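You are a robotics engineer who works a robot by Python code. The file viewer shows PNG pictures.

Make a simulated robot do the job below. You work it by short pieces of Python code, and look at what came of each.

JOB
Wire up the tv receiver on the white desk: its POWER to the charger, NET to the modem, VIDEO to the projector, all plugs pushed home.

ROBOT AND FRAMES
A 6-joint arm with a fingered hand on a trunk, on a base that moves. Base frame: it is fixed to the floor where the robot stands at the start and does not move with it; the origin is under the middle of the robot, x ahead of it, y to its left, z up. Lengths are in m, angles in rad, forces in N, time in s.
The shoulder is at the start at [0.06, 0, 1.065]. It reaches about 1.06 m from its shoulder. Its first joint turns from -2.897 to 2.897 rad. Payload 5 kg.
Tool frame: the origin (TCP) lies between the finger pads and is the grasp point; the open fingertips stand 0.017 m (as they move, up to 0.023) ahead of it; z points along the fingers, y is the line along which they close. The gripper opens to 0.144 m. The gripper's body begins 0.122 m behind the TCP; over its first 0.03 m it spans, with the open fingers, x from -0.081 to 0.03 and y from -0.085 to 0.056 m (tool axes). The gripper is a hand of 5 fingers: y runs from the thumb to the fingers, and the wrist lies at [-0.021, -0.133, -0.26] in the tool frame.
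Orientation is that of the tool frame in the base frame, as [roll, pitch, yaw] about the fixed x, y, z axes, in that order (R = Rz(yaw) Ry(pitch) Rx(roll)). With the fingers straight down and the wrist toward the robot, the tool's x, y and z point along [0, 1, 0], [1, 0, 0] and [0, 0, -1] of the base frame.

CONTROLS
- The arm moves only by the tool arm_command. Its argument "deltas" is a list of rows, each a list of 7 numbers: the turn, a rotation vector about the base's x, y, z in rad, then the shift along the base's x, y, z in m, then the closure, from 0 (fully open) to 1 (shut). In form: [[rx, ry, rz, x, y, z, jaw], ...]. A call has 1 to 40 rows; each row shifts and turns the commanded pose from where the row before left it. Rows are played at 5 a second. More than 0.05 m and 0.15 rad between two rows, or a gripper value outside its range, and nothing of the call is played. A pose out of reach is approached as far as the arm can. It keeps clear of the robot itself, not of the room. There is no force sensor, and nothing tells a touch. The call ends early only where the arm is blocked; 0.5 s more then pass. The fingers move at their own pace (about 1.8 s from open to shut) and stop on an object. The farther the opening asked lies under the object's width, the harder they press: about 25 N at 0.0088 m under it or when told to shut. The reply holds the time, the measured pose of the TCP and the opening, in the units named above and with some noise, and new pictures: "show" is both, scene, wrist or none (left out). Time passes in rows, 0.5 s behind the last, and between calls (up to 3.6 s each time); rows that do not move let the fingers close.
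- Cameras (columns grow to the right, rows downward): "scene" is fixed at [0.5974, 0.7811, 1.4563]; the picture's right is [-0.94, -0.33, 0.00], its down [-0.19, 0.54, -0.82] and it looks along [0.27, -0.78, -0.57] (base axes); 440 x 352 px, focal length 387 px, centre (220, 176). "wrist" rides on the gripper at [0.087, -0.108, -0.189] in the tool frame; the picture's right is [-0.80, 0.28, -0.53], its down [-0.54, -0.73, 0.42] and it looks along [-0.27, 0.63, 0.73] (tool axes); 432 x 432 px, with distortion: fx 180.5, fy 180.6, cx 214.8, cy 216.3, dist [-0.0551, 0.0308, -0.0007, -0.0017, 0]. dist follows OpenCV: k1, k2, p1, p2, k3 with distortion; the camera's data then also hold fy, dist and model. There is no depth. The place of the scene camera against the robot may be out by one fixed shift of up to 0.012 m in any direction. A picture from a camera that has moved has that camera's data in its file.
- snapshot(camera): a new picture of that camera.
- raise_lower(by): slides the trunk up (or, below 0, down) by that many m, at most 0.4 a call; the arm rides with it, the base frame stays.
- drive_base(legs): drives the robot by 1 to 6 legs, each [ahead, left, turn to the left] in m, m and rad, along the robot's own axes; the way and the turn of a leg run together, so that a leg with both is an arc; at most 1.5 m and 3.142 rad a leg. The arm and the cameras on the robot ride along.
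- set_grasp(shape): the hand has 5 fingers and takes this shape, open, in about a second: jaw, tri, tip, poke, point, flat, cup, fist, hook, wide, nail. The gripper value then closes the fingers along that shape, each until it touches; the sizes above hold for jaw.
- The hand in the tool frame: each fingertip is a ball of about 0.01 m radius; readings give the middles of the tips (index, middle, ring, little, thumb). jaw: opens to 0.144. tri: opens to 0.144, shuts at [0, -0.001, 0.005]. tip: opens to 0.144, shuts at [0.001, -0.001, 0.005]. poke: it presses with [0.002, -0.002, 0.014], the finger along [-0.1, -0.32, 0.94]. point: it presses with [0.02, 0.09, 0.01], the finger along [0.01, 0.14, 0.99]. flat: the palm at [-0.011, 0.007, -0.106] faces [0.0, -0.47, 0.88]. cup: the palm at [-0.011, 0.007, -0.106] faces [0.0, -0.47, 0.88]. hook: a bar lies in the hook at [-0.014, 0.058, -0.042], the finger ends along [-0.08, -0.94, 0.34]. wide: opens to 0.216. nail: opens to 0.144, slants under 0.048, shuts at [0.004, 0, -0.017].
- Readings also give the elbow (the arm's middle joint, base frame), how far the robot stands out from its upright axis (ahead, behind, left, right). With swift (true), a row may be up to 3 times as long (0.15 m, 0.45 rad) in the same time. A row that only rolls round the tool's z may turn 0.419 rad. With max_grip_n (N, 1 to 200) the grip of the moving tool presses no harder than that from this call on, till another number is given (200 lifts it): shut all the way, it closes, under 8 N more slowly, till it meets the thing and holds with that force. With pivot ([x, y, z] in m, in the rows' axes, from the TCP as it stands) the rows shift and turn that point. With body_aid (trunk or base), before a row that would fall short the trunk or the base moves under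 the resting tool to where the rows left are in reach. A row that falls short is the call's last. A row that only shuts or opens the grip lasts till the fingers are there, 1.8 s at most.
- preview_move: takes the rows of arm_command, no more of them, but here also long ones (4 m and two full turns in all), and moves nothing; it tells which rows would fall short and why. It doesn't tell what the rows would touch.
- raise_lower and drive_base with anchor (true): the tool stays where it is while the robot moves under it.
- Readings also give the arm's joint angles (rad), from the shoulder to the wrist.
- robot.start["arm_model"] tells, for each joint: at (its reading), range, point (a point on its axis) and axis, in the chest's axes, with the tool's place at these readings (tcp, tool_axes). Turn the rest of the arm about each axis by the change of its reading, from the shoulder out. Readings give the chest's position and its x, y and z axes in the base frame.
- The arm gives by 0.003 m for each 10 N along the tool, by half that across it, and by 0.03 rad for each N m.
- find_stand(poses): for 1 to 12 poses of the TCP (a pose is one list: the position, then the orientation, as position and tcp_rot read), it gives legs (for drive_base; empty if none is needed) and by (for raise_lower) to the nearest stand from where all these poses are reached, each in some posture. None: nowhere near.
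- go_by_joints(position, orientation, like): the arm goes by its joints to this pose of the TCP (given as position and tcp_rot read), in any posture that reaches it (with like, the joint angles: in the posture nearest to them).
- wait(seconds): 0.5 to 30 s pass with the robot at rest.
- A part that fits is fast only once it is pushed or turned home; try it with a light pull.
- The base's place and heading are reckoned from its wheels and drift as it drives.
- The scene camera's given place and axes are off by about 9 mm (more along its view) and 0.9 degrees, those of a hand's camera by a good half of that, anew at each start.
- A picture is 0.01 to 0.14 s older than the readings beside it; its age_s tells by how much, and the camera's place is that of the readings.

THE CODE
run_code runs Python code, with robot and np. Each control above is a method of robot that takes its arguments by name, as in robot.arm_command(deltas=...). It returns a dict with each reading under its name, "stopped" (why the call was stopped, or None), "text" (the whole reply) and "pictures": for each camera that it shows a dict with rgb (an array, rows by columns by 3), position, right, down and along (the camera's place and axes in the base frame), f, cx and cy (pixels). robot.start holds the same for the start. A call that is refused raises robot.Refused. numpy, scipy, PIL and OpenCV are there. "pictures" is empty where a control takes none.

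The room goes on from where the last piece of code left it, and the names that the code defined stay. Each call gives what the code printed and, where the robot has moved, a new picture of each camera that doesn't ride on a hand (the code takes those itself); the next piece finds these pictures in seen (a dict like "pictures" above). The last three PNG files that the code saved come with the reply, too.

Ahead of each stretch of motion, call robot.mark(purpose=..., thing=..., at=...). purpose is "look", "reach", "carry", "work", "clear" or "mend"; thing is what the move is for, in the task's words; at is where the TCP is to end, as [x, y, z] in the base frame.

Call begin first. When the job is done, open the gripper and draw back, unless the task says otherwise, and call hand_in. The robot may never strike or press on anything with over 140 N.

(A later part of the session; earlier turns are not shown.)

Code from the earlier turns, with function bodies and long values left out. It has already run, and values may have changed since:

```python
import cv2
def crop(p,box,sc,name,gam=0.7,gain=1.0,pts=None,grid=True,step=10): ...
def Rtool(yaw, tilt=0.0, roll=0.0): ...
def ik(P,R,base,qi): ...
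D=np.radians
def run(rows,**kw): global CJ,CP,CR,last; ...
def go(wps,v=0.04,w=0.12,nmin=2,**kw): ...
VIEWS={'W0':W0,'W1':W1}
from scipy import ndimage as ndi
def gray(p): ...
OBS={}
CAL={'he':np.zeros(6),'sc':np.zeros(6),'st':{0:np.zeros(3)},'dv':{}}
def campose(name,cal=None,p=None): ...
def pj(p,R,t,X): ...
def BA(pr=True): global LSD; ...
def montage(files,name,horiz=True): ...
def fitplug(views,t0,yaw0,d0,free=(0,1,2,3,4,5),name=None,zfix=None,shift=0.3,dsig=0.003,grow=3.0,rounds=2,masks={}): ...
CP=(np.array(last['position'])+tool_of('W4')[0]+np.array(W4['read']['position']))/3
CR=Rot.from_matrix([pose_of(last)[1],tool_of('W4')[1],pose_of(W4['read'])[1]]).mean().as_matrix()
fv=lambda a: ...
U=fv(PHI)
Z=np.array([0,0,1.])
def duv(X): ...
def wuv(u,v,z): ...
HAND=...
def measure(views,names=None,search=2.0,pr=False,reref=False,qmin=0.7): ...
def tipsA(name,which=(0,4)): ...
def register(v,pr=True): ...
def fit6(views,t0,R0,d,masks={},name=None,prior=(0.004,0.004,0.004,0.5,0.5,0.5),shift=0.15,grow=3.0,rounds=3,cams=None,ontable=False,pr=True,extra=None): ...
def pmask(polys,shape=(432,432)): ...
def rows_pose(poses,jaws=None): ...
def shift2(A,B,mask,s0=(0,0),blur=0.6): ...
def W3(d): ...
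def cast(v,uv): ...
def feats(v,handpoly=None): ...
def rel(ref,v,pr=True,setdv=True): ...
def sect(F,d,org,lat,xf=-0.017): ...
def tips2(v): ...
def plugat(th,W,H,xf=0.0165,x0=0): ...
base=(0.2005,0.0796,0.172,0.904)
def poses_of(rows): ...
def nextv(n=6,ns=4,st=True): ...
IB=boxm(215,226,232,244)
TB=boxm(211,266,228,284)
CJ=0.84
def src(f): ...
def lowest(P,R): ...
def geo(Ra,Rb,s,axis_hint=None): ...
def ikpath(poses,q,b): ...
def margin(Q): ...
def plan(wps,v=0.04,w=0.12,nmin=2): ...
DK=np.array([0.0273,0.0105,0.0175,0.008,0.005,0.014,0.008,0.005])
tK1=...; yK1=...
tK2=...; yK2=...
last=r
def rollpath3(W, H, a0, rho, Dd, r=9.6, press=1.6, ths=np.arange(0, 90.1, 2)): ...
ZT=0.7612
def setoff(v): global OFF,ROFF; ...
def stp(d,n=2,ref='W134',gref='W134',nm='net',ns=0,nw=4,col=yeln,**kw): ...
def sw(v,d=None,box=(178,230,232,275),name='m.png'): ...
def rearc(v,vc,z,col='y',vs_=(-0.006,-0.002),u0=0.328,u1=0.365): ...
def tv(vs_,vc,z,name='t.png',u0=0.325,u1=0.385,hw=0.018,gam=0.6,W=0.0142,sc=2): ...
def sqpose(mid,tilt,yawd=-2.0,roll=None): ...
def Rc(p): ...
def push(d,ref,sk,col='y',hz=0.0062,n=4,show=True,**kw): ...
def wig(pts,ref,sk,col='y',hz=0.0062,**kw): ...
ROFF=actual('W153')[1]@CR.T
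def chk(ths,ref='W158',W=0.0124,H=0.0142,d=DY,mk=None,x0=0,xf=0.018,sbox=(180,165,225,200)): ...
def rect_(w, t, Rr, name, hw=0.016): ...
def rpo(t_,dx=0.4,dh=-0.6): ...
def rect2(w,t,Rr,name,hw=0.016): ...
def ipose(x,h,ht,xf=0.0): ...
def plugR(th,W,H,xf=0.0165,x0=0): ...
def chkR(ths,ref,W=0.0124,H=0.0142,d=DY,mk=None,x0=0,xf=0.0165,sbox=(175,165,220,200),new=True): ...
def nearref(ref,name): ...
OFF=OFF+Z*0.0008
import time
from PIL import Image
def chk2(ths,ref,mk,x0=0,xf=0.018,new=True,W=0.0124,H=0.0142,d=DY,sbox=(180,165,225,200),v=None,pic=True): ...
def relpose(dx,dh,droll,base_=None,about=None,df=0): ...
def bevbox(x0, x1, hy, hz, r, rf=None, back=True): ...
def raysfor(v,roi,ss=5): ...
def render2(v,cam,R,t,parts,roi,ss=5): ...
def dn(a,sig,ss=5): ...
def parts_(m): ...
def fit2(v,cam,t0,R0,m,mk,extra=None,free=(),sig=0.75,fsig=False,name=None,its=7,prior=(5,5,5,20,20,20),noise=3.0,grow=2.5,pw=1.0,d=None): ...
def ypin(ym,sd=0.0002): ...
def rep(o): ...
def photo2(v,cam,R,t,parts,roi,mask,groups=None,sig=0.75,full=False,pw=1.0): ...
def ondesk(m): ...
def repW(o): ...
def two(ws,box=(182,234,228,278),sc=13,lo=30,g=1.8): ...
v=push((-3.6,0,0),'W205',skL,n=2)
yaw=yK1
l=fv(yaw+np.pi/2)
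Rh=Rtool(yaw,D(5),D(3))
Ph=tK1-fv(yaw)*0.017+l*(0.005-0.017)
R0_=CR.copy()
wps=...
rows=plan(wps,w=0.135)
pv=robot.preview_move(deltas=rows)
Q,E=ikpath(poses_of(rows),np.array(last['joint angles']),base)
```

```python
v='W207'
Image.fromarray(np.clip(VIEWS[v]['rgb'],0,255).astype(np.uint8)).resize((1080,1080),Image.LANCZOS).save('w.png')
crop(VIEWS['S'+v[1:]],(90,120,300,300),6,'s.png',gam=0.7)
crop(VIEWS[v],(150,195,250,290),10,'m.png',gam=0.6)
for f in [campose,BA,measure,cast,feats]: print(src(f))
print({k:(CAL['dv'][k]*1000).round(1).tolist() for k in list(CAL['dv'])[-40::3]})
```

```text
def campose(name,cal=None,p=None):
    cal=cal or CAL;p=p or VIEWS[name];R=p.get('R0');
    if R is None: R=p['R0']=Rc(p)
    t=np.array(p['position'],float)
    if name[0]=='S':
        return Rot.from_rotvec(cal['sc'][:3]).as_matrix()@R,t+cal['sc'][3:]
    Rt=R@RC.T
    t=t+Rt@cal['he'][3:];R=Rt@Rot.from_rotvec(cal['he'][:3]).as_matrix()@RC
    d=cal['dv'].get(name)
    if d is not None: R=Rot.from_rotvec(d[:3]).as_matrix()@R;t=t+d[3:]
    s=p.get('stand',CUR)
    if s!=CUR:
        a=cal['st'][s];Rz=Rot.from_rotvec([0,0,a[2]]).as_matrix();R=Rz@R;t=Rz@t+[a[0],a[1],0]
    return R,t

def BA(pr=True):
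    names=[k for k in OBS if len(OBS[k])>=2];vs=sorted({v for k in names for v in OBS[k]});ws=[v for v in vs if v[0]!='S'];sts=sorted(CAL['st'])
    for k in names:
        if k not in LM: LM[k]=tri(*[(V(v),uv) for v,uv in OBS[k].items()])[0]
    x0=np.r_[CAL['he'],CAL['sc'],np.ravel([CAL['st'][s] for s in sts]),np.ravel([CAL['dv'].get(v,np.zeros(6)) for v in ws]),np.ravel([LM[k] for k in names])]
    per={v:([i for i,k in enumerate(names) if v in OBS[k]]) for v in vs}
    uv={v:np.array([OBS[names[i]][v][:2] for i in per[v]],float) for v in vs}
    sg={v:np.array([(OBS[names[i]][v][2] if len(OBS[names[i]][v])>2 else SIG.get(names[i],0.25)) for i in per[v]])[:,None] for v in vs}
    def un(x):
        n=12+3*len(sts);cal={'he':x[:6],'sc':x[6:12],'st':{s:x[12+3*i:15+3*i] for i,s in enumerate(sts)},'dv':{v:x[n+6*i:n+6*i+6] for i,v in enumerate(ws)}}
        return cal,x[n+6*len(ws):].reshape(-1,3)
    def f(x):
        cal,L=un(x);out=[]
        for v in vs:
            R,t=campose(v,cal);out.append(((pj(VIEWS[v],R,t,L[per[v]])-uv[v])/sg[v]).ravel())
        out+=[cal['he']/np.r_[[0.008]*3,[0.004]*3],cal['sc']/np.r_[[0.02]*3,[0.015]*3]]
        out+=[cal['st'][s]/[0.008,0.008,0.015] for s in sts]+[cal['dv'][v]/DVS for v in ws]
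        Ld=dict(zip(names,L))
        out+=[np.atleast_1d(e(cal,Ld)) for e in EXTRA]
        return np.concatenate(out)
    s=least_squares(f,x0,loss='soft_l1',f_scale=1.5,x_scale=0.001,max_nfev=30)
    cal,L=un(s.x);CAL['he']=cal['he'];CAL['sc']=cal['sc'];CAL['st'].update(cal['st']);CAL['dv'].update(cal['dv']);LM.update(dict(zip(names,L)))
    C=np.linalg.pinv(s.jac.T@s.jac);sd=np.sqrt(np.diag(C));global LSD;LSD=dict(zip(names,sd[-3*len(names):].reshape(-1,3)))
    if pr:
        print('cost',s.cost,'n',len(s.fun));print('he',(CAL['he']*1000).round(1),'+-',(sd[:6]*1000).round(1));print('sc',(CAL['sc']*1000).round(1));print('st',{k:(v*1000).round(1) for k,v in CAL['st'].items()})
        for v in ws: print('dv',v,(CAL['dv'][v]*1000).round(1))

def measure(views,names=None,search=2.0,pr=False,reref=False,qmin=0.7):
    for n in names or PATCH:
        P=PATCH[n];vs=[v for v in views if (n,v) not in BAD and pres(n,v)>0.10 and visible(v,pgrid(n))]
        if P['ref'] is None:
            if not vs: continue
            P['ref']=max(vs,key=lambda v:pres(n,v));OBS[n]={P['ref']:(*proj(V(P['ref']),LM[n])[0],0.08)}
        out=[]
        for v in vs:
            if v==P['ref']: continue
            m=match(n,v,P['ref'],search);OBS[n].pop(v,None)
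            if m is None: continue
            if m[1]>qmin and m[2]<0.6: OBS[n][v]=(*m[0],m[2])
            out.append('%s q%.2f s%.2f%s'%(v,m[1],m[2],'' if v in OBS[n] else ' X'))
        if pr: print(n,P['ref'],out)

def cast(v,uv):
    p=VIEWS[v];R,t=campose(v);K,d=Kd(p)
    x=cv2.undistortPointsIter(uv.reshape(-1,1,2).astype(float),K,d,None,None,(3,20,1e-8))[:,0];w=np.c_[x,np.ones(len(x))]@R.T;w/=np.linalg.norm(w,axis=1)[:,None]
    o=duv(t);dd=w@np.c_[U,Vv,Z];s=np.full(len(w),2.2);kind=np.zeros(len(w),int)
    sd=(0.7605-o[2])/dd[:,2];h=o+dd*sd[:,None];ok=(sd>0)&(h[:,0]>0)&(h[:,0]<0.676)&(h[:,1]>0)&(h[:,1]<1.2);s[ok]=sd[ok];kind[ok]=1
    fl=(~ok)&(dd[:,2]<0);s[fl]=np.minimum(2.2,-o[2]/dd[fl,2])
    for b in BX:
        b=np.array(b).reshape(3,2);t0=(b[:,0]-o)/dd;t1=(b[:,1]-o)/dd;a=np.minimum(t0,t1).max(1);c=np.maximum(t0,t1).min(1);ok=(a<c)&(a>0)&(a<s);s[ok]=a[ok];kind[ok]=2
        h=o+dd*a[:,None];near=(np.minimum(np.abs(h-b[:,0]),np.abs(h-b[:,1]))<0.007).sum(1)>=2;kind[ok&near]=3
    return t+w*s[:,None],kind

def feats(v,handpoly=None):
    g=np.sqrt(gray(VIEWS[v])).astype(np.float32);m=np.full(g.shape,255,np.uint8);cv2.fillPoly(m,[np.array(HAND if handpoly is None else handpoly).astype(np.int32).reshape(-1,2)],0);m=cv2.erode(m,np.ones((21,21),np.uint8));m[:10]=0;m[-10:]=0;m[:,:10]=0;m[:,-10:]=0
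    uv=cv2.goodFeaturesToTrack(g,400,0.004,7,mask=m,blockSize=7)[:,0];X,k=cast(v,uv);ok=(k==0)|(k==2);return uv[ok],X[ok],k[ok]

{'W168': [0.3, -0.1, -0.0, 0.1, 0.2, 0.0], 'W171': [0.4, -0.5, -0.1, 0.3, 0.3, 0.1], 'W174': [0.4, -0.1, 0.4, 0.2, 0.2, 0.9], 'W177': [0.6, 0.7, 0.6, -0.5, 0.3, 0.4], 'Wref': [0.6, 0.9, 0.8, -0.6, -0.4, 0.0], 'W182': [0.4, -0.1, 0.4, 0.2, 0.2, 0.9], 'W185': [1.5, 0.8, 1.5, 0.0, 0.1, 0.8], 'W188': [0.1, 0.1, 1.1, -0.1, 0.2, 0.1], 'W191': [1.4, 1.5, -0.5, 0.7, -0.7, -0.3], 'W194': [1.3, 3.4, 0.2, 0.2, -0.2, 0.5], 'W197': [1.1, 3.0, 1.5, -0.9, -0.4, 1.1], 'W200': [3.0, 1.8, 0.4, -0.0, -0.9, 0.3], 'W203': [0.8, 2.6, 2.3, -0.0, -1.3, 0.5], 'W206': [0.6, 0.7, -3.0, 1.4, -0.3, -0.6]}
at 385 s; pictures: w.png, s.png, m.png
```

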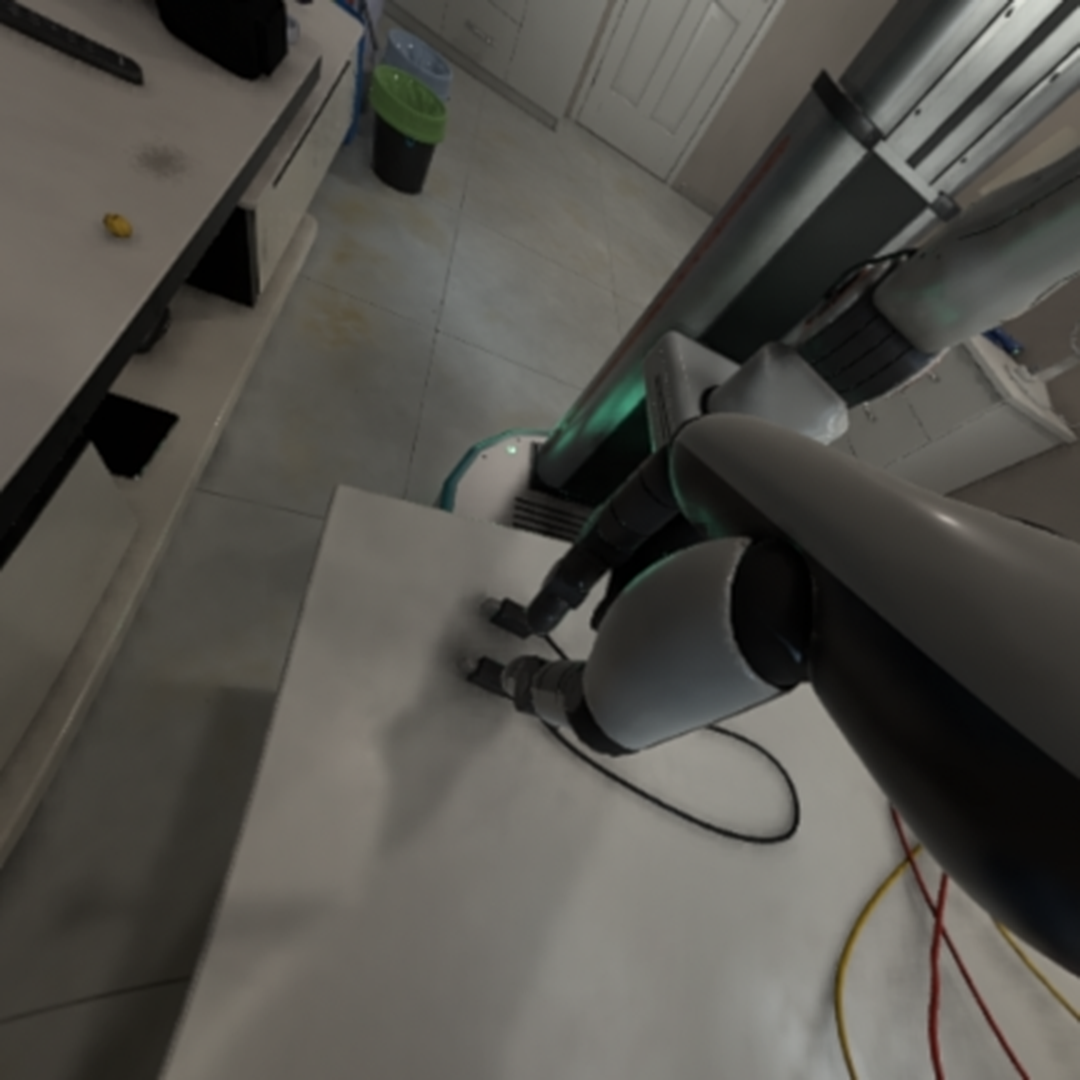

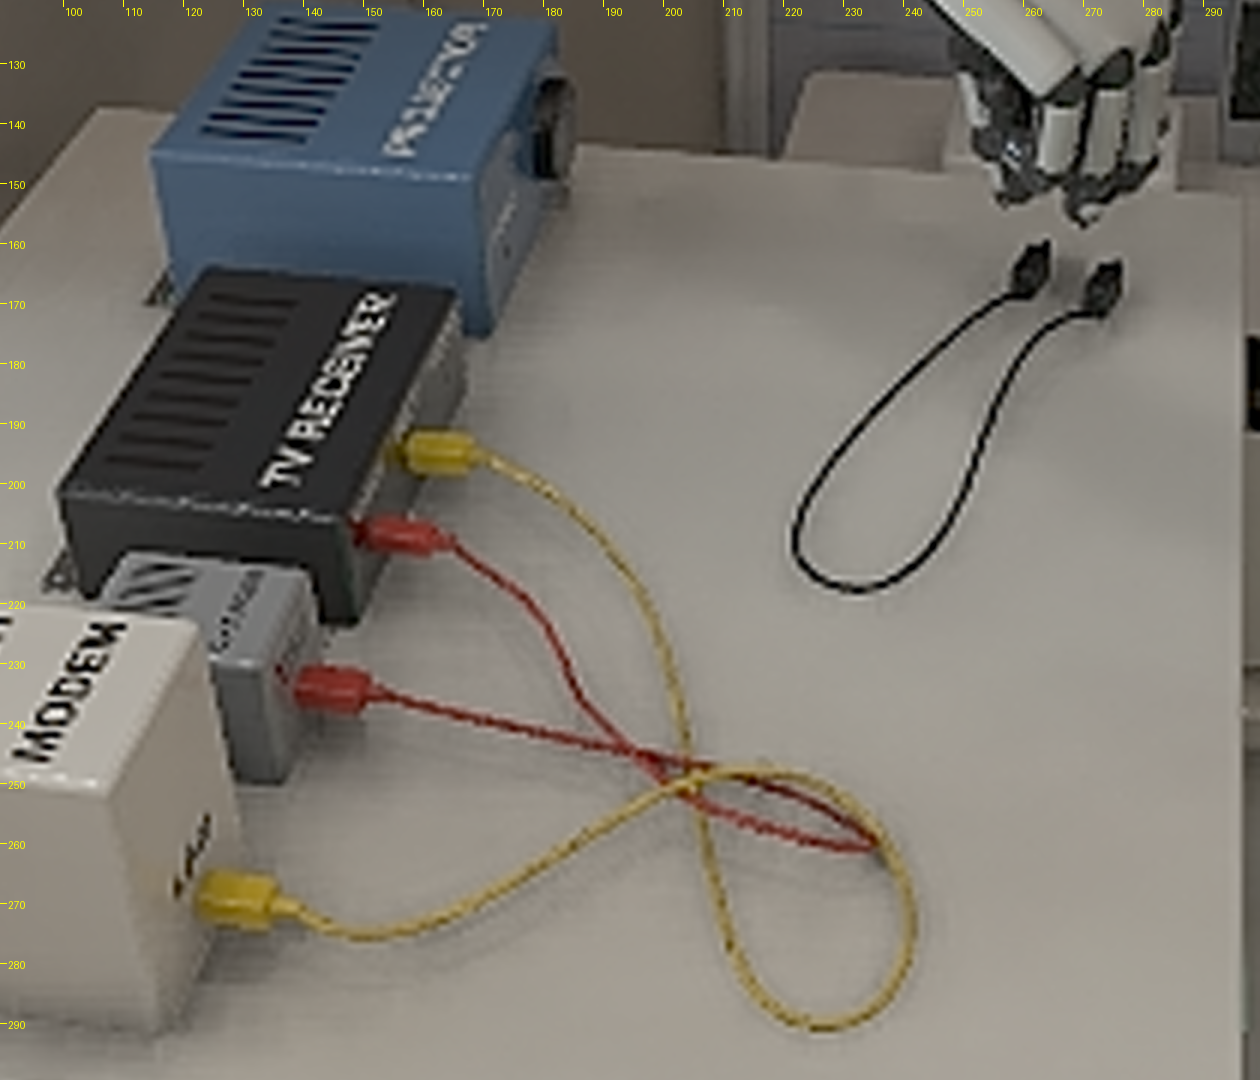

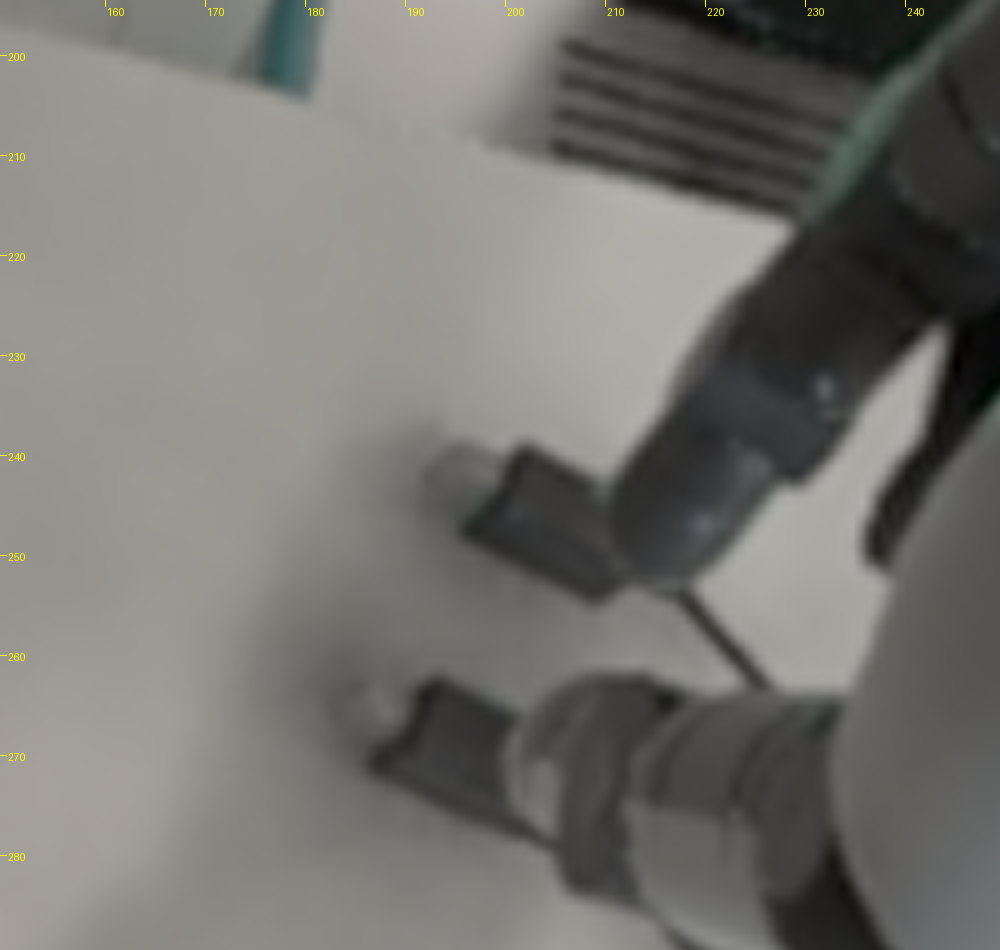

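```python
print(src(fitplug)[:1500])
cand=[]
for w in VIEWS:
    if w[0]!='W' or w not in CAL['dv'] or not any(w in OBS[k] for k in OBS): continue
    R_,t_=campose(w);c=np.array([tK1,tK2])+fv(yK1)*-0.013
    if ((c-t_)@R_[:,2]).min()<0.05: continue
    p=pj(VIEWS[w],R_,t_,c)
    if p.min()<15 or p.max()>417: continue
    dh=max(cv2.pointPolygonTest(HAND,(float(a),float(b)),True) for a,b in p)
    if dh>-12: continue
    cand.append((np.linalg.norm(c[0]-t_).round(3),w,sum(w in OBS[k] for k in OBS),p.round(0).tolist(),duv(t_).round(2).tolist()))
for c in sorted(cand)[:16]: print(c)
```

```text
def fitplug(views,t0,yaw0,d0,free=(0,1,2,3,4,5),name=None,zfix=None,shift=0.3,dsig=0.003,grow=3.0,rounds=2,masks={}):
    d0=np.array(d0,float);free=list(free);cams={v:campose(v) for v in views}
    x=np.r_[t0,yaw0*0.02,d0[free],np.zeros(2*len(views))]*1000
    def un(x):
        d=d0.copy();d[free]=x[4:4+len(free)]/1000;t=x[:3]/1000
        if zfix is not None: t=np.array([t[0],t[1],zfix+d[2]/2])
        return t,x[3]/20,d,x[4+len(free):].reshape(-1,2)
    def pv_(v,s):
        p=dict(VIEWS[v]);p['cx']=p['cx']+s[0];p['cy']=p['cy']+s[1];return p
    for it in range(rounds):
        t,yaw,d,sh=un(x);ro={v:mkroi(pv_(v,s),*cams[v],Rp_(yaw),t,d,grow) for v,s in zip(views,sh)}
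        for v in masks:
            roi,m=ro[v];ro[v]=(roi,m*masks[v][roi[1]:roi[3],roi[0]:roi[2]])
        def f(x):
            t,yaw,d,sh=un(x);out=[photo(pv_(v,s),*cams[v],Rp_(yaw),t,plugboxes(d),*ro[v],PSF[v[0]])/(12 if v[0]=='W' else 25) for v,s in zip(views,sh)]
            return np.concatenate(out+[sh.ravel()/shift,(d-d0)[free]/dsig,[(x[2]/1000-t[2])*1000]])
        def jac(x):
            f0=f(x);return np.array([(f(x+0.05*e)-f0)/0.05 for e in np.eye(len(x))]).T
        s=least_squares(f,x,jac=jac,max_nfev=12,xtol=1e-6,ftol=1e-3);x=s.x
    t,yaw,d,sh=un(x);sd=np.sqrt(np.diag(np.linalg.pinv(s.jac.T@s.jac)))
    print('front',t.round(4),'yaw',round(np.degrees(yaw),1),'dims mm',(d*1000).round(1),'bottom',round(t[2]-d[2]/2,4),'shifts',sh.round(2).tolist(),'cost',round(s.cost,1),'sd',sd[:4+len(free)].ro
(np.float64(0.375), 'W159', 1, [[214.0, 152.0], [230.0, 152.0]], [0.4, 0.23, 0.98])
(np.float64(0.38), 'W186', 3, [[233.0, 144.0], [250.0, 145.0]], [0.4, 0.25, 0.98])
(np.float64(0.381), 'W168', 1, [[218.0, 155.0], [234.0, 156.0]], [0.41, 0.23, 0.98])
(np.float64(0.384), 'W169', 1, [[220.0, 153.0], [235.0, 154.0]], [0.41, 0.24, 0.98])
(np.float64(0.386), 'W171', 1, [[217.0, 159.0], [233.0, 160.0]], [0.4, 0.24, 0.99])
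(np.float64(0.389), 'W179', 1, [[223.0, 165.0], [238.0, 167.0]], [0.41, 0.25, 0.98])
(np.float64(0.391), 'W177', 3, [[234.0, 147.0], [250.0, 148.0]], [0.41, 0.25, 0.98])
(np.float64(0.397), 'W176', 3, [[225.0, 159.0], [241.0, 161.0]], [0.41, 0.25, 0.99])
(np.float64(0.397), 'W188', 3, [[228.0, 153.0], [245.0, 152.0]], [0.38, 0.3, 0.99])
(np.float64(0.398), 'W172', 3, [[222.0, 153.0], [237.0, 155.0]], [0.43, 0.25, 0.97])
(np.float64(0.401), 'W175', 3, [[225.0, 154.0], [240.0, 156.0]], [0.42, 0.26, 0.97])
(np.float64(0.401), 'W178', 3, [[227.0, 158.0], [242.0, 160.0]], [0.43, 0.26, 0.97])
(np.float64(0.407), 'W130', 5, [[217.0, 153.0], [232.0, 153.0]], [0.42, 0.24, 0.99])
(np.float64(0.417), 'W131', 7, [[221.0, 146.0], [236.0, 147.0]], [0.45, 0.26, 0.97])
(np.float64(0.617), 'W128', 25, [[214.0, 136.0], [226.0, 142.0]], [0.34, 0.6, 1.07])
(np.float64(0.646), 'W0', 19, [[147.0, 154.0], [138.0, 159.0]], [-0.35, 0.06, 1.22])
at 385 s; pictures: none, as the robot has not moved
```

```python
CAL['dv']['W207']=np.zeros(6)
mkK=pmask([[(198.8,272),(199.5,267),(202,263),(207,260),(214,260),(240,261),(240,295),(203,295),(203,279),(200,276)],[(208.5,246),(209.5,250.5),(212,253.3),(216,254.8),(222,252),(235,240),(225,228),(212,238)]])
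vs_=['W207','W186','W188','W172','W131','W159','S207']
t_=time.time()
k1=fitplug(vs_,tK1,yK1,DK,name='f1.png',zfix=ZT,shift=0.5,masks={'W207':mkK},rounds=3)
k2=fitplug(vs_,tK2,yK2,DK,name='f2.png',zfix=ZT,shift=0.5,masks={'W207':mkK},rounds=3)
montage(['f1.png','f2.png'],'f.png',horiz=False);print(duv(k1[0]),duv(k2[0]),time.time()-t_)
```

```text
front [ 0.8132 -0.2236  0.7707] yaw -95.4 dims mm [26.9 11.6 18.9  8.1  3.9 15.3  8.   5. ] bottom 0.7612 shifts [[-0.01, 0.4], [0.01, -0.38], [-0.22, -0.02], [-0.07, -0.5], [-0.21, -0.17], [0.15, -0.17], [-0.46, 0.26]] cost 1194.4 sd [0.31 0.4  1.   0.08 0.15 0.14 0.12 0.18 0.43 0.37]
front [ 0.774  -0.2179  0.7708] yaw -96.5 dims mm [27.6 10.7 19.2  8.   3.  14.9  8.   5. ] bottom 0.7612 shifts [[-0.43, -0.31], [0.03, -0.78], [-0.26, -0.25], [0.14, -0.61], [-0.21, -0.31], [0.11, -0.6], [-0.12, 0.13]] cost 1543.9 sd [0.32 0.38 1.   0.08 0.13 0.13 0.12 0.22 0.53 0.45]
[0.10631553 0.09506788 0.77066639] [0.06883342 0.10790756 0.77082236] 41.49477934837341
at 385 s; pictures: f.png
```

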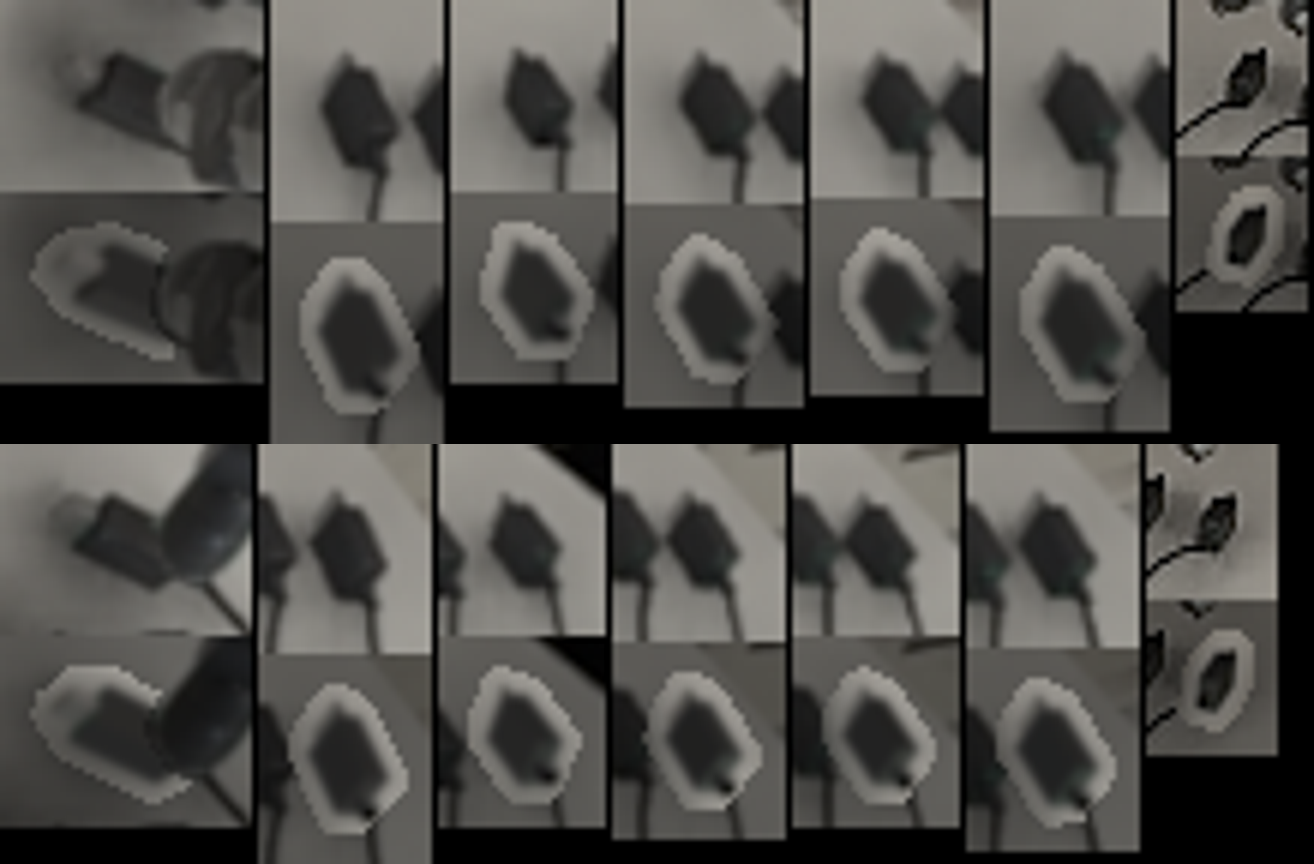

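```python
ry=rollpath3(12.4,14.2,22.6,lambda t:10,40,r=13,press=1.7,ths=np.arange(0,71,10));print(np.c_[ry[:,0],ry[:,1],ry[:,4]-3.0,ry[:,5],ry[:,10]].round(1))
WK,HK=10.7,18.4
rhoK=lambda t:np.interp(t,[0,10,35,68,85],[3,3,11,12,2])
rk=rollpath3(WK,HK,23,rhoK,36,r=13,press=1.7,ths=np.arange(0,86,5))
for t,s,bx,bh,cx,ch,*_,be in rk:
    ro=D(rhoK(t));x=cx-3.9*np.cos(ro);h=ch-1.1+3.9*(np.sin(D(10))-np.sin(ro));ix_,ih=x-36*np.cos(ro),h-36*np.sin(ro)-1.3
    a=ro+D(30);e=np.array([-39.6-ix_,18.4-ih]);al=e@[-np.sin(a),np.cos(a)];cl=np.linalg.norm(e-max(al,0)*np.array([-np.sin(a),np.cos(a)]))-9.5
    th=D(t);q=np.array([ix_*np.cos(th)-ih*np.sin(th),ix_*np.sin(th)+ih*np.cos(th)]);gap=np.linalg.norm(q-np.clip(q,[-WK,0],[0,HK]))-9.0
    print('th %2d s %4.1f beta %4.1f thumb %5.1f %5.1f roll %4.1f idx %5.1f %5.1f K2 clear %4.1f gap %4.1f'%(t,s,be,x,h,rhoK(t),ix_,ih,cl,gap))
```

```text
[[ 0.   0.   2.  24.5  0. ]
 [10.   0.   4.2 24.3 10. ]
 [20.   0.   6.3 23.7 20. ]
 [30.   1.7  8.5 22.8 23.3]
 [40.   3.9 10.8 21.8 24.5]
 [50.   6.2 13.1 20.7 26.4]
 [60.   8.5 15.5 19.5 29.1]
 [70.  10.8 18.  18.  32.9]]
th  0 s  0.0 beta  0.0 thumb   1.2  28.0 roll  3.0 idx -34.8  24.9 K2 clear -1.4 gap 15.9
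th  5 s  0.0 beta  5.0 thumb   2.6  28.0 roll  3.0 idx -33.3  24.8 K2 clear -0.5 gap 15.9
th 10 s  0.0 beta 10.0 thumb   4.1  27.8 roll  3.0 idx -31.9  24.6 K2 clear  0.4 gap 16.0
th 15 s  0.0 beta 15.0 thumb   5.2  27.5 roll  4.6 idx -30.7  23.3 K2 clear  0.6 gap 16.0
th 20 s  0.0 beta 19.9 thumb   6.2  27.1 roll  6.2 idx -29.5  21.9 K2 clear  0.7 gap 15.6
th 25 s  1.5 beta 20.2 thumb   7.4  26.6 roll  7.8 idx -28.2  20.4 K2 clear  0.7 gap 14.5
th 30 s  3.0 beta 20.6 thumb   8.6  26.1 roll  9.4 idx -26.9  18.9 K2 clear  0.6 gap 13.0
th 35 s  4.5 beta 21.1 thumb   9.9  25.6 roll 11.0 idx -25.5  17.4 K2 clear  0.5 gap 11.2
th 40 s  5.7 beta 22.8 thumb  11.3  25.0 roll 11.2 idx -24.0  16.7 K2 clear  1.1 gap  9.6
th 45 s  6.9 beta 24.5 thumb  12.8  24.3 roll 11.3 idx -22.5  16.0 K2 clear  1.8 gap  8.1
th 50 s  8.0 beta 26.4 thumb  14.3  23.6 roll 11.5 idx -21.0  15.2 K2 clear  2.3 gap  6.7
th 55 s  9.2 beta 28.4 thumb  15.8  22.9 roll 11.6 idx -19.5  14.3 K2 clear  2.8 gap  5.4
th 60 s 10.4 beta 30.6 thumb  17.3  22.0 roll 11.8 idx -17.9  13.4 K2 clear  3.3 gap  4.2
th 65 s 10.7 beta 34.8 thumb  18.8  21.1 roll 11.9 idx -16.5  12.4 K2 clear  3.7 gap  3.2
th 70 s 10.7 beta 39.8 thumb  20.2  19.9 roll 10.8 idx -15.1  11.9 K2 clear  4.7 gap  2.6
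th 75 s 10.7 beta 44.8 thumb  21.8  18.4 roll  7.9 idx -13.9  12.1 K2 clear  6.9 gap  2.3
th 80 s 10.7 beta 49.8 thumb  23.1  16.7 roll  4.9 idx -12.7  12.3 K2 clear  9.0 gap  2.0
th 85 s 10.7 beta 54.8 thumb  24.4  14.9 roll  2.0 idx -11.6  12.4 K2 clear 11.1 gap  1.8
at 385 s; pictures: none, as the robot has not moved
```

```python
TT=np.array([0.0002,-0.0186,0.0044]);TI=np.array([0.0009,0.0174,0.0058])
DK2=np.array([0.0273,0.0108,0.0186,0.008,0.0042,0.0145,0.008,0.005])
k1=fitplug(['W207'],k1[0],k1[1],DK2,free=(),zfix=ZT,shift=0.01,masks={'W207':mkK})
yaw=D(-96.0);l=fv(yaw+np.pi/2);TILT=D(5)
piv=k1[0]-fv(k1[1])*0.0175+l*DK2[1]/2;piv[2]=ZT
setoff('W207');print(tips2('W207'))
def kpose(x,h,ro,xf=0.0,tilt=None):
    R=Rtool(yaw,TILT if tilt is None else D(tilt),D(ro));return piv+l*x/1000+Z*h/1000+fv(yaw)*xf/1000-R@TT-OFF,ROFF.T@R
P1,R1=kpose(1.5,32.5,-2)
robot.mark(purpose='reach',thing='black video plug, to roll it flat',at=P1.tolist())
go([(P1+Z*0.007,R1,CJ,0.012),(P1,R1,CJ,0.005)],w=0.05)
v=nextv(16,12);CAL['dv'][v]=np.zeros(6);rel('W207',v);print(tips2(v))
k1b=fitplug([v],k1[0],k1[1],DK2,free=(),zfix=ZT,shift=0.01,masks={v:mkK},name='f.png');print(((k1b[0]-piv)@np.c_[fv(yaw),l,Z]*1000).round(1))
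crop(VIEWS[v],(175,215,240,290),12,'a.png',gam=0.6);crop(VIEWS['S'+v[1:]],(240,140,290,180),20,'b.png',gam=0.6);montage(['a.png','b.png'],'m.png')
```

```text
front [ 0.8136 -0.2233  0.7705] yaw -96.4 dims mm [27.3 10.8 18.6  8.   4.2 14.5  8.   5. ] bottom 0.7612 shifts [[-0.0, 0.0]] cost 39.7 sd [0.15 0.2  1.   0.23]
OFF [-0.6 -3.5  1. ] [-0.0026 -0.0019 -0.0069]
[[3.7, -31.3, 56.3], [4.4, 4.5, 59.6]]
t 386.5 stop None pos [ 0.805  -0.2     0.7983] err mm [1.  0.6 0.6] rot err [-0.0042 -0.0002 -0.0016] open 0.0144
  idx [0.0011, 0.0174, 0.0057] thumb [-0.0003, -0.0186, 0.0045] q [0.593, 0.641, 0.0, 1.302, -1.124, 2.313, 2.021] chest [0.3075, 0.0773, 0.904]
W207 -> W208 n 74 near 0 chi 3.20 dTCP [  2.11   1.84 -33.95] drot [32.1 90.5 39.3] sd [0.61 1.13 1.49]
[[2.0, -30.3, 24.1], [1.2, 5.7, 23.9]]
front [ 0.8101 -0.2219  0.7705] yaw -114.2 dims mm [27.3 10.8 18.6  8.   4.2 14.5  8.   5. ] bottom 0.7612 shifts [[-0.0, -0.0]] cost 71.2 sd [0.17 0.3  1.   0.86]
[16.5 -9.1  9.3]
at 387 s; pictures: scene, f.png, m.png
```

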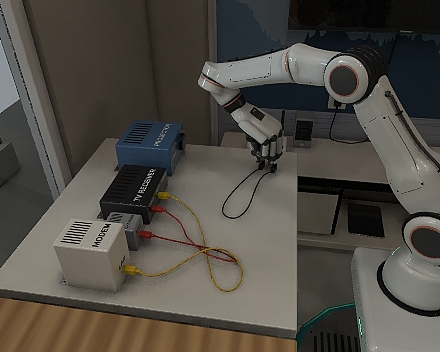

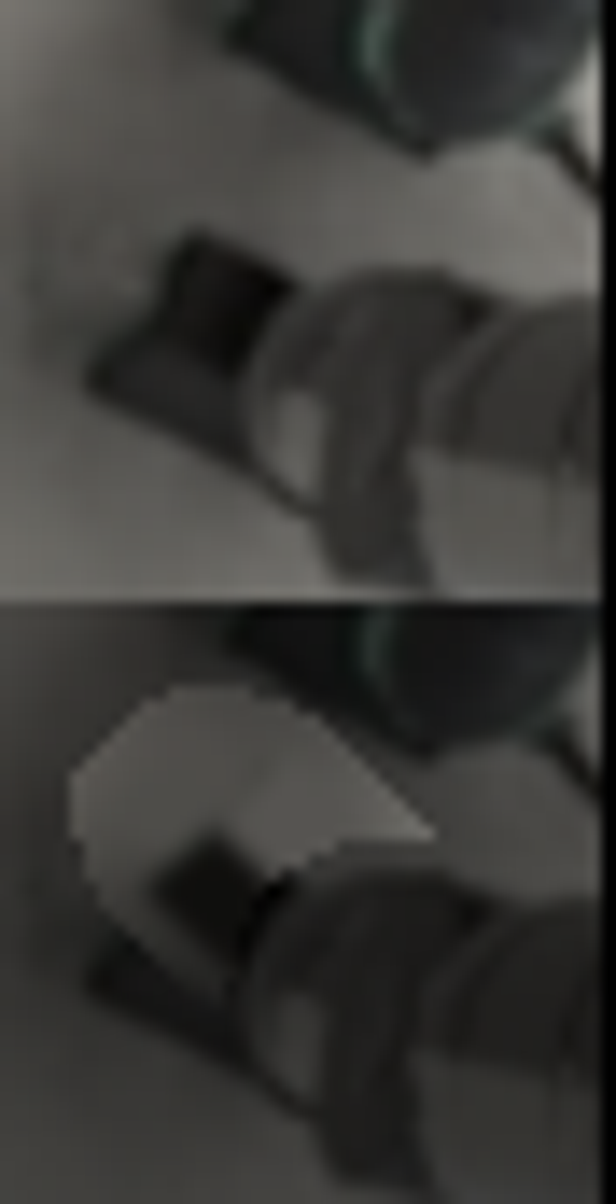

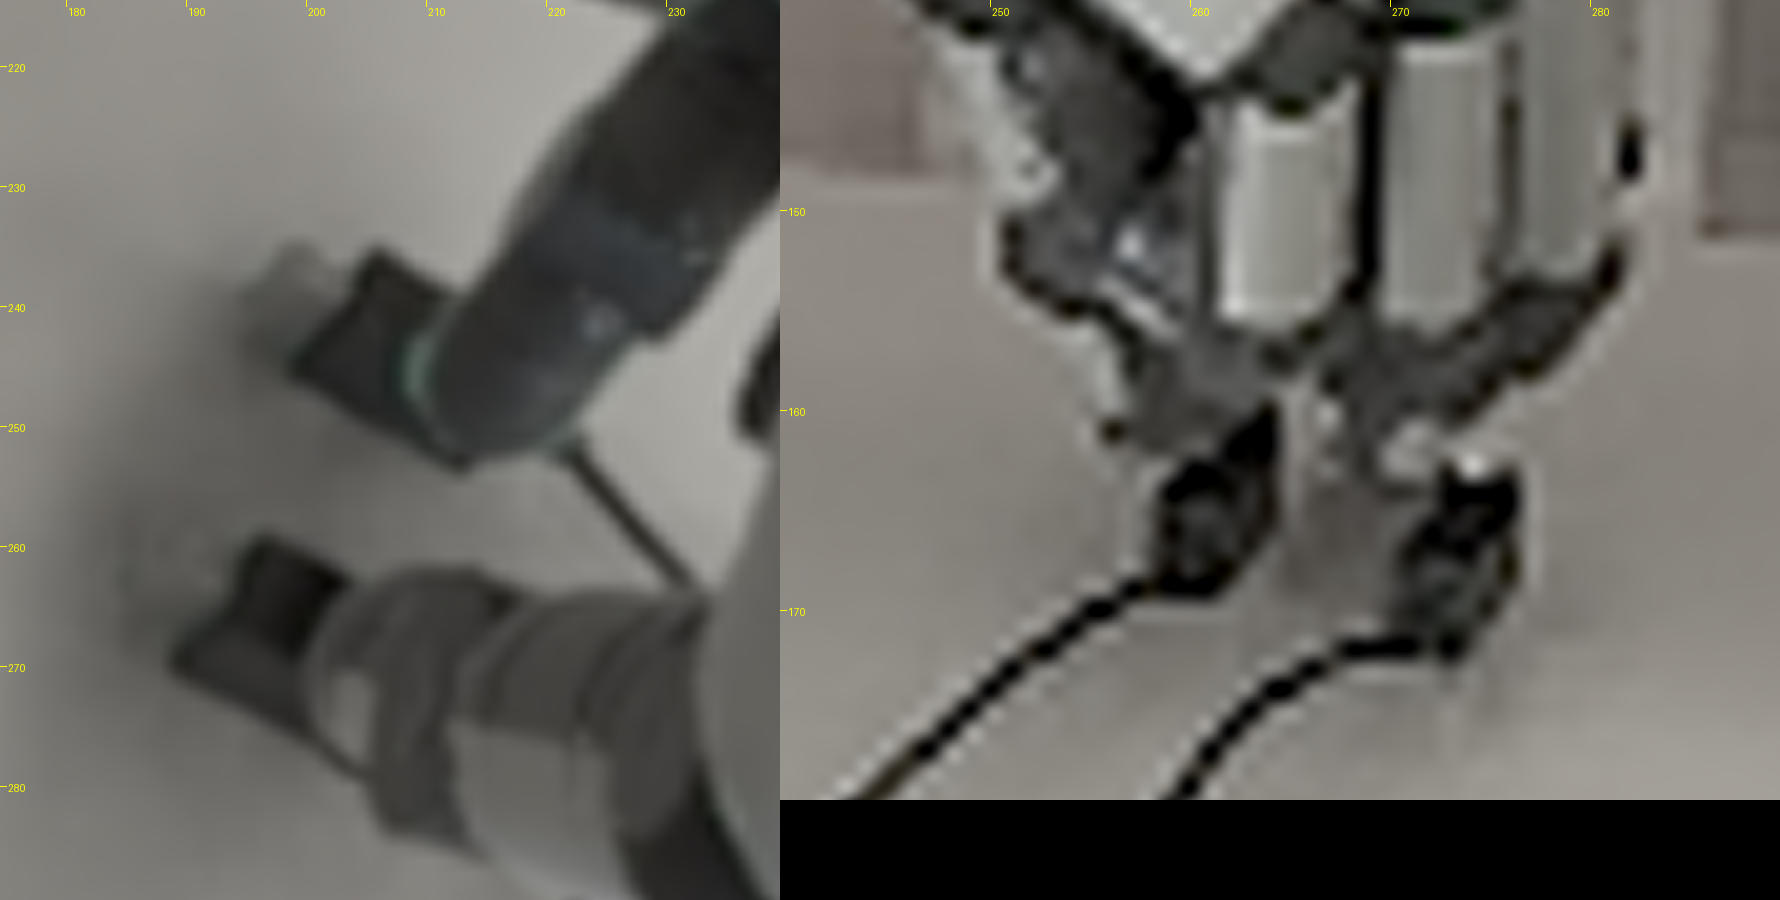

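```python
v='W208';CAL['dv'][v]=np.zeros(6);print(tips2(v))
mkK=pmask([[(198.3,271),(199.5,267),(202,263),(207,260),(214,260),(240,261),(240,295),(203,295),(203,279),(199.6,275.5)],[(206.5,246),(208,250.5),(212,253.3),(216,254.8),(222,253),(235,240),(225,228),(211,238)]])
LF=np.c_[fv(yaw),l,Z]*1000
k1b=fitplug([v],k1[0],k1[1],DK2,free=(),zfix=ZT,shift=0.01,masks={v:mkK},name='f1.png');print(((k1b[0]-piv)@LF).round(1))
k2b=fitplug([v],k2[0],k2[1],DK2,free=(),zfix=ZT,shift=0.01,masks={v:mkK},name='f2.png');print(((k2b[0]-piv)@LF).round(1))
k2a=fitplug(['W207'],k2[0],k2[1],DK2,free=(),zfix=ZT,shift=0.01,masks={'W207':mkK});print(((k2a[0]-piv)@LF).round(1))
montage(['f1.png','f2.png'],'f.png')
# desk edges as seen now against the desk frame
def edgefit(v,which):
    g=gray(VIEWS[v]);out=[]
    for s_ in (np.arange(0.01,0.3,0.01) if which=='r' else np.arange(0.005,0.04,0.005)):
        e=np.arange(-0.008,0.008,0.0002);X=np.array([wuv(s_,a,ZT) if which=='r' else wuv(a,s_,ZT) for a in e]);p=pj(VIEWS[v],*campose(v),X)
        if p.min()<3 or p.max()>428: continue
        I=ndi.map_coordinates(g,[p[:,1],p[:,0]],order=3);d=np.abs(np.gradient(I));k=d>0.5*d.max();out.append((s_,(e[k]*d[k]).sum()/d[k].sum()*1000))
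    return np.array(out)
for w in ['W207','W208']:
    a=edgefit(w,'r');b=edgefit(w,'f');print(w,np.polyfit(a[:,0],a[:,1],1).round(2),a[:,1].round(1),b[:,1].round(1))
```

```text
[[0.7, -36.1, 32.4], [-0.1, -0.0, 32.4]]
front [ 0.812  -0.2227  0.7705] yaw -97.3 dims mm [27.3 10.8 18.6  8.   4.2 14.5  8.   5. ] bottom 0.7612 shifts [[-0.0, -0.0]] cost 33.5 sd [0.17 0.23 1.   0.35]
[17.1 -7.1  9.3]
front [ 0.772  -0.2178  0.7705] yaw -97.5 dims mm [27.3 10.8 18.6  8.   4.2 14.5  8.   5. ] bottom 0.7612 shifts [[-0.0, -0.0]] cost 79.0 sd [0.13 0.17 1.   0.21]
[ 16.5 -47.4   9.3]
front [ 0.7737 -0.2186  0.7705] yaw -96.1 dims mm [27.3 10.8 18.6  8.   4.2 14.5  8.   5. ] bottom 0.7612 shifts [[-0.0, -0.0]] cost 81.0 sd [0.13 0.17 1.   0.19]
[ 17.  -45.6   9.3]
W207 [-3.18 -1.01] [-1.  -1.3 -1.  -1.2 -1.1 -1.4 -1.3 -1.4 -0.9 -1.1 -1.1 -1.5 -1.3 -1.4 -1.7 -1.8 -1.4 -1.7 -1.4 -1.7 -1.6 -1.6 -2.1 -1.7 -1.9] [ 0.2  0.3  0.7  0.8  0.6  0.4  0.3 -0.1]
W208 [-0.89 -0.78] [-1.  -0.6 -0.9 -0.7 -1.1 -0.7 -0.7 -0.9 -0.9 -0.6 -1.1 -0.9 -0.8 -1.  -0.7 -0.9 -0.9 -1.1 -0.9 -0.8 -0.7 -1.2 -1.3] [-0.6 -1.1 -0.9 -0.9 -0.7 -0.7 -0.7 -1. ]
at 387 s; pictures: f.png
```

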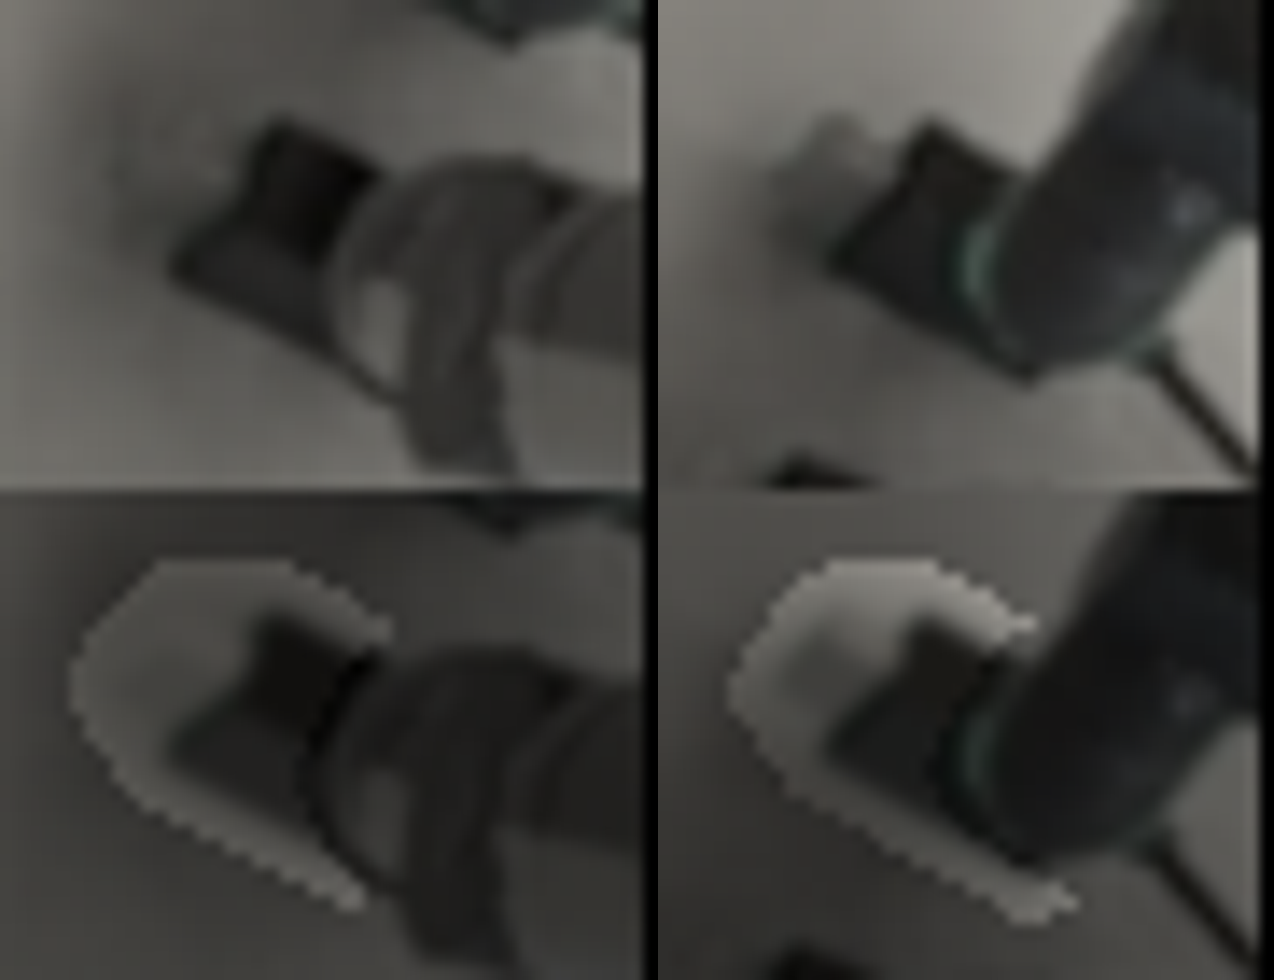

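```python
piv=piv-l*0.0017;setoff('W208');print(tips2('W208'))
rhoK=lambda t:np.interp(t,[0,15,45,68,85],[-2,0,10,12,2])
def kpath(ths,th0=24,press=1.7):
    rk=rollpath3(WK,HK,th0,rhoK,36,r=13,press=press,ths=np.array(ths,float));out=[]
    for t,s,bx,bh,cx,ch,*_,be in rk:
        ro=D(rhoK(t));out.append((cx-3.9*np.cos(ro),ch-1.1+3.9*(np.sin(D(10))-np.sin(ro)),rhoK(t)))
    return out
path=kpath([0,9,18,27,36]);print(np.round(path,1))
poses=[kpose(path[0][0],path[0][1]+1.8,path[0][2])]+[kpose(*a) for a in path]
robot.mark(purpose='work',thing='roll the black video plug flat',at=poses[-1][0].tolist())
run(rows_pose(poses))
def chkK(ths,ref,mk,x0=0,xf=0.0175,v=None,sbox=(240,140,290,180),d=None):
    d=DK2 if d is None else d
    if v is None: v=nextv(16,10)
    CAL['dv'][v]=np.zeros(6)
    Pc_,Rc2=CP+OFF,ROFF@CR
    print(v,'tips',((tipsA(v)-piv)@LF).round(1).tolist(),'cmd thumb',((Pc_+Rc2@TT-piv)@LF).round(1),'thumb px',shift2(gray(VIEWS[ref]),gray(VIEWS[v]),TB)[0],'idx',shift2(gray(VIEWS[ref]),gray(VIEWS[v]),IB)[0]);fs=[];best=None
    for th0 in ths:
        t0_,R0_=plugat(th0,d[1],d[2],xf=xf,x0=x0)
        o=fit6([v],t0_,R0_,d,masks={v:mk},name='f%d.png'%th0,ontable=True,shift=0.02,prior=(0.005,0.005,0.005,0.3,0.01,0.1));fs.append('f%d.png'%th0)
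        print('   ',th0,sect(o,d,piv,l,xf=-xf).tolist(),((o[0]-piv)@fv(yaw)*1000).round(1))
        if best is None or o[2]<best[2]: best=o
    montage(fs,'f.png')
    crop(VIEWS[v],(175,225,240,290),13,'a.png',gam=0.55);crop(VIEWS['S'+v[1:]],sbox,20,'b.png',gam=0.6);montage(['a.png','b.png'],'m.png');return v,best
v,b=chkK([5,35],'W208',mkK)
```

```text
OFF [-2.  -2.9  0.9] [-0.0018 -0.0012 -0.0095]
[[0.7, -34.4, 32.4], [-0.1, 1.7, 32.4]]
[[ 1.4 28.3 -2. ]
 [ 3.8 28.1 -0.8]
 [ 5.9 27.5  1. ]
 [ 7.9 26.6  4. ]
 [10.1 25.7  7. ]]
t 388.1 stop None pos [ 0.8116 -0.2008  0.7901] err mm [-0.3  0.7  2. ] rot err [-0.0085 -0.0034 -0.    ] open 0.0162
  idx [0.0011, 0.0174, 0.0057] thumb [0.0001, -0.0201, 0.0034] q [0.609, 0.532, 0.0, 1.445, -0.901, 2.005, 2.22] chest [0.3072, 0.0775, 0.904]
W209 tips [[0.5, -23.6, 20.8], [-0.8, 13.3, 27.7]] cmd thumb [-0.  10.1 25.7] thumb px [-0.36  1.34] idx [ 10.1  -12.39]
front [ 0.8159 -0.2169  0.7716] roll 16.2 pitch-up -4.2 yaw -136.2 shifts [[0.0, 0.0]] cost 273.9 sd mm [0.15 0.19 0.27] deg [1.1 0.5 0.9]
    5 [[7.6, 1.3], [15.4, 4.3], [10.6, 22.1], [2.8, 19.1]] 10.9
front [ 0.8195 -0.2231  0.772 ] roll -30.9 pitch-up -0.7 yaw -95.3 shifts [[-0.0, -0.0]] cost 42.5 sd mm [0.17 0.27 0.25] deg [0.9 0.5 1. ]
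    35 [[-7.6, 5.8], [1.7, 0.3], [11.3, 16.2], [2.0, 21.8]] 16.7
at 388 s; pictures: scene, f.png, m.png
```

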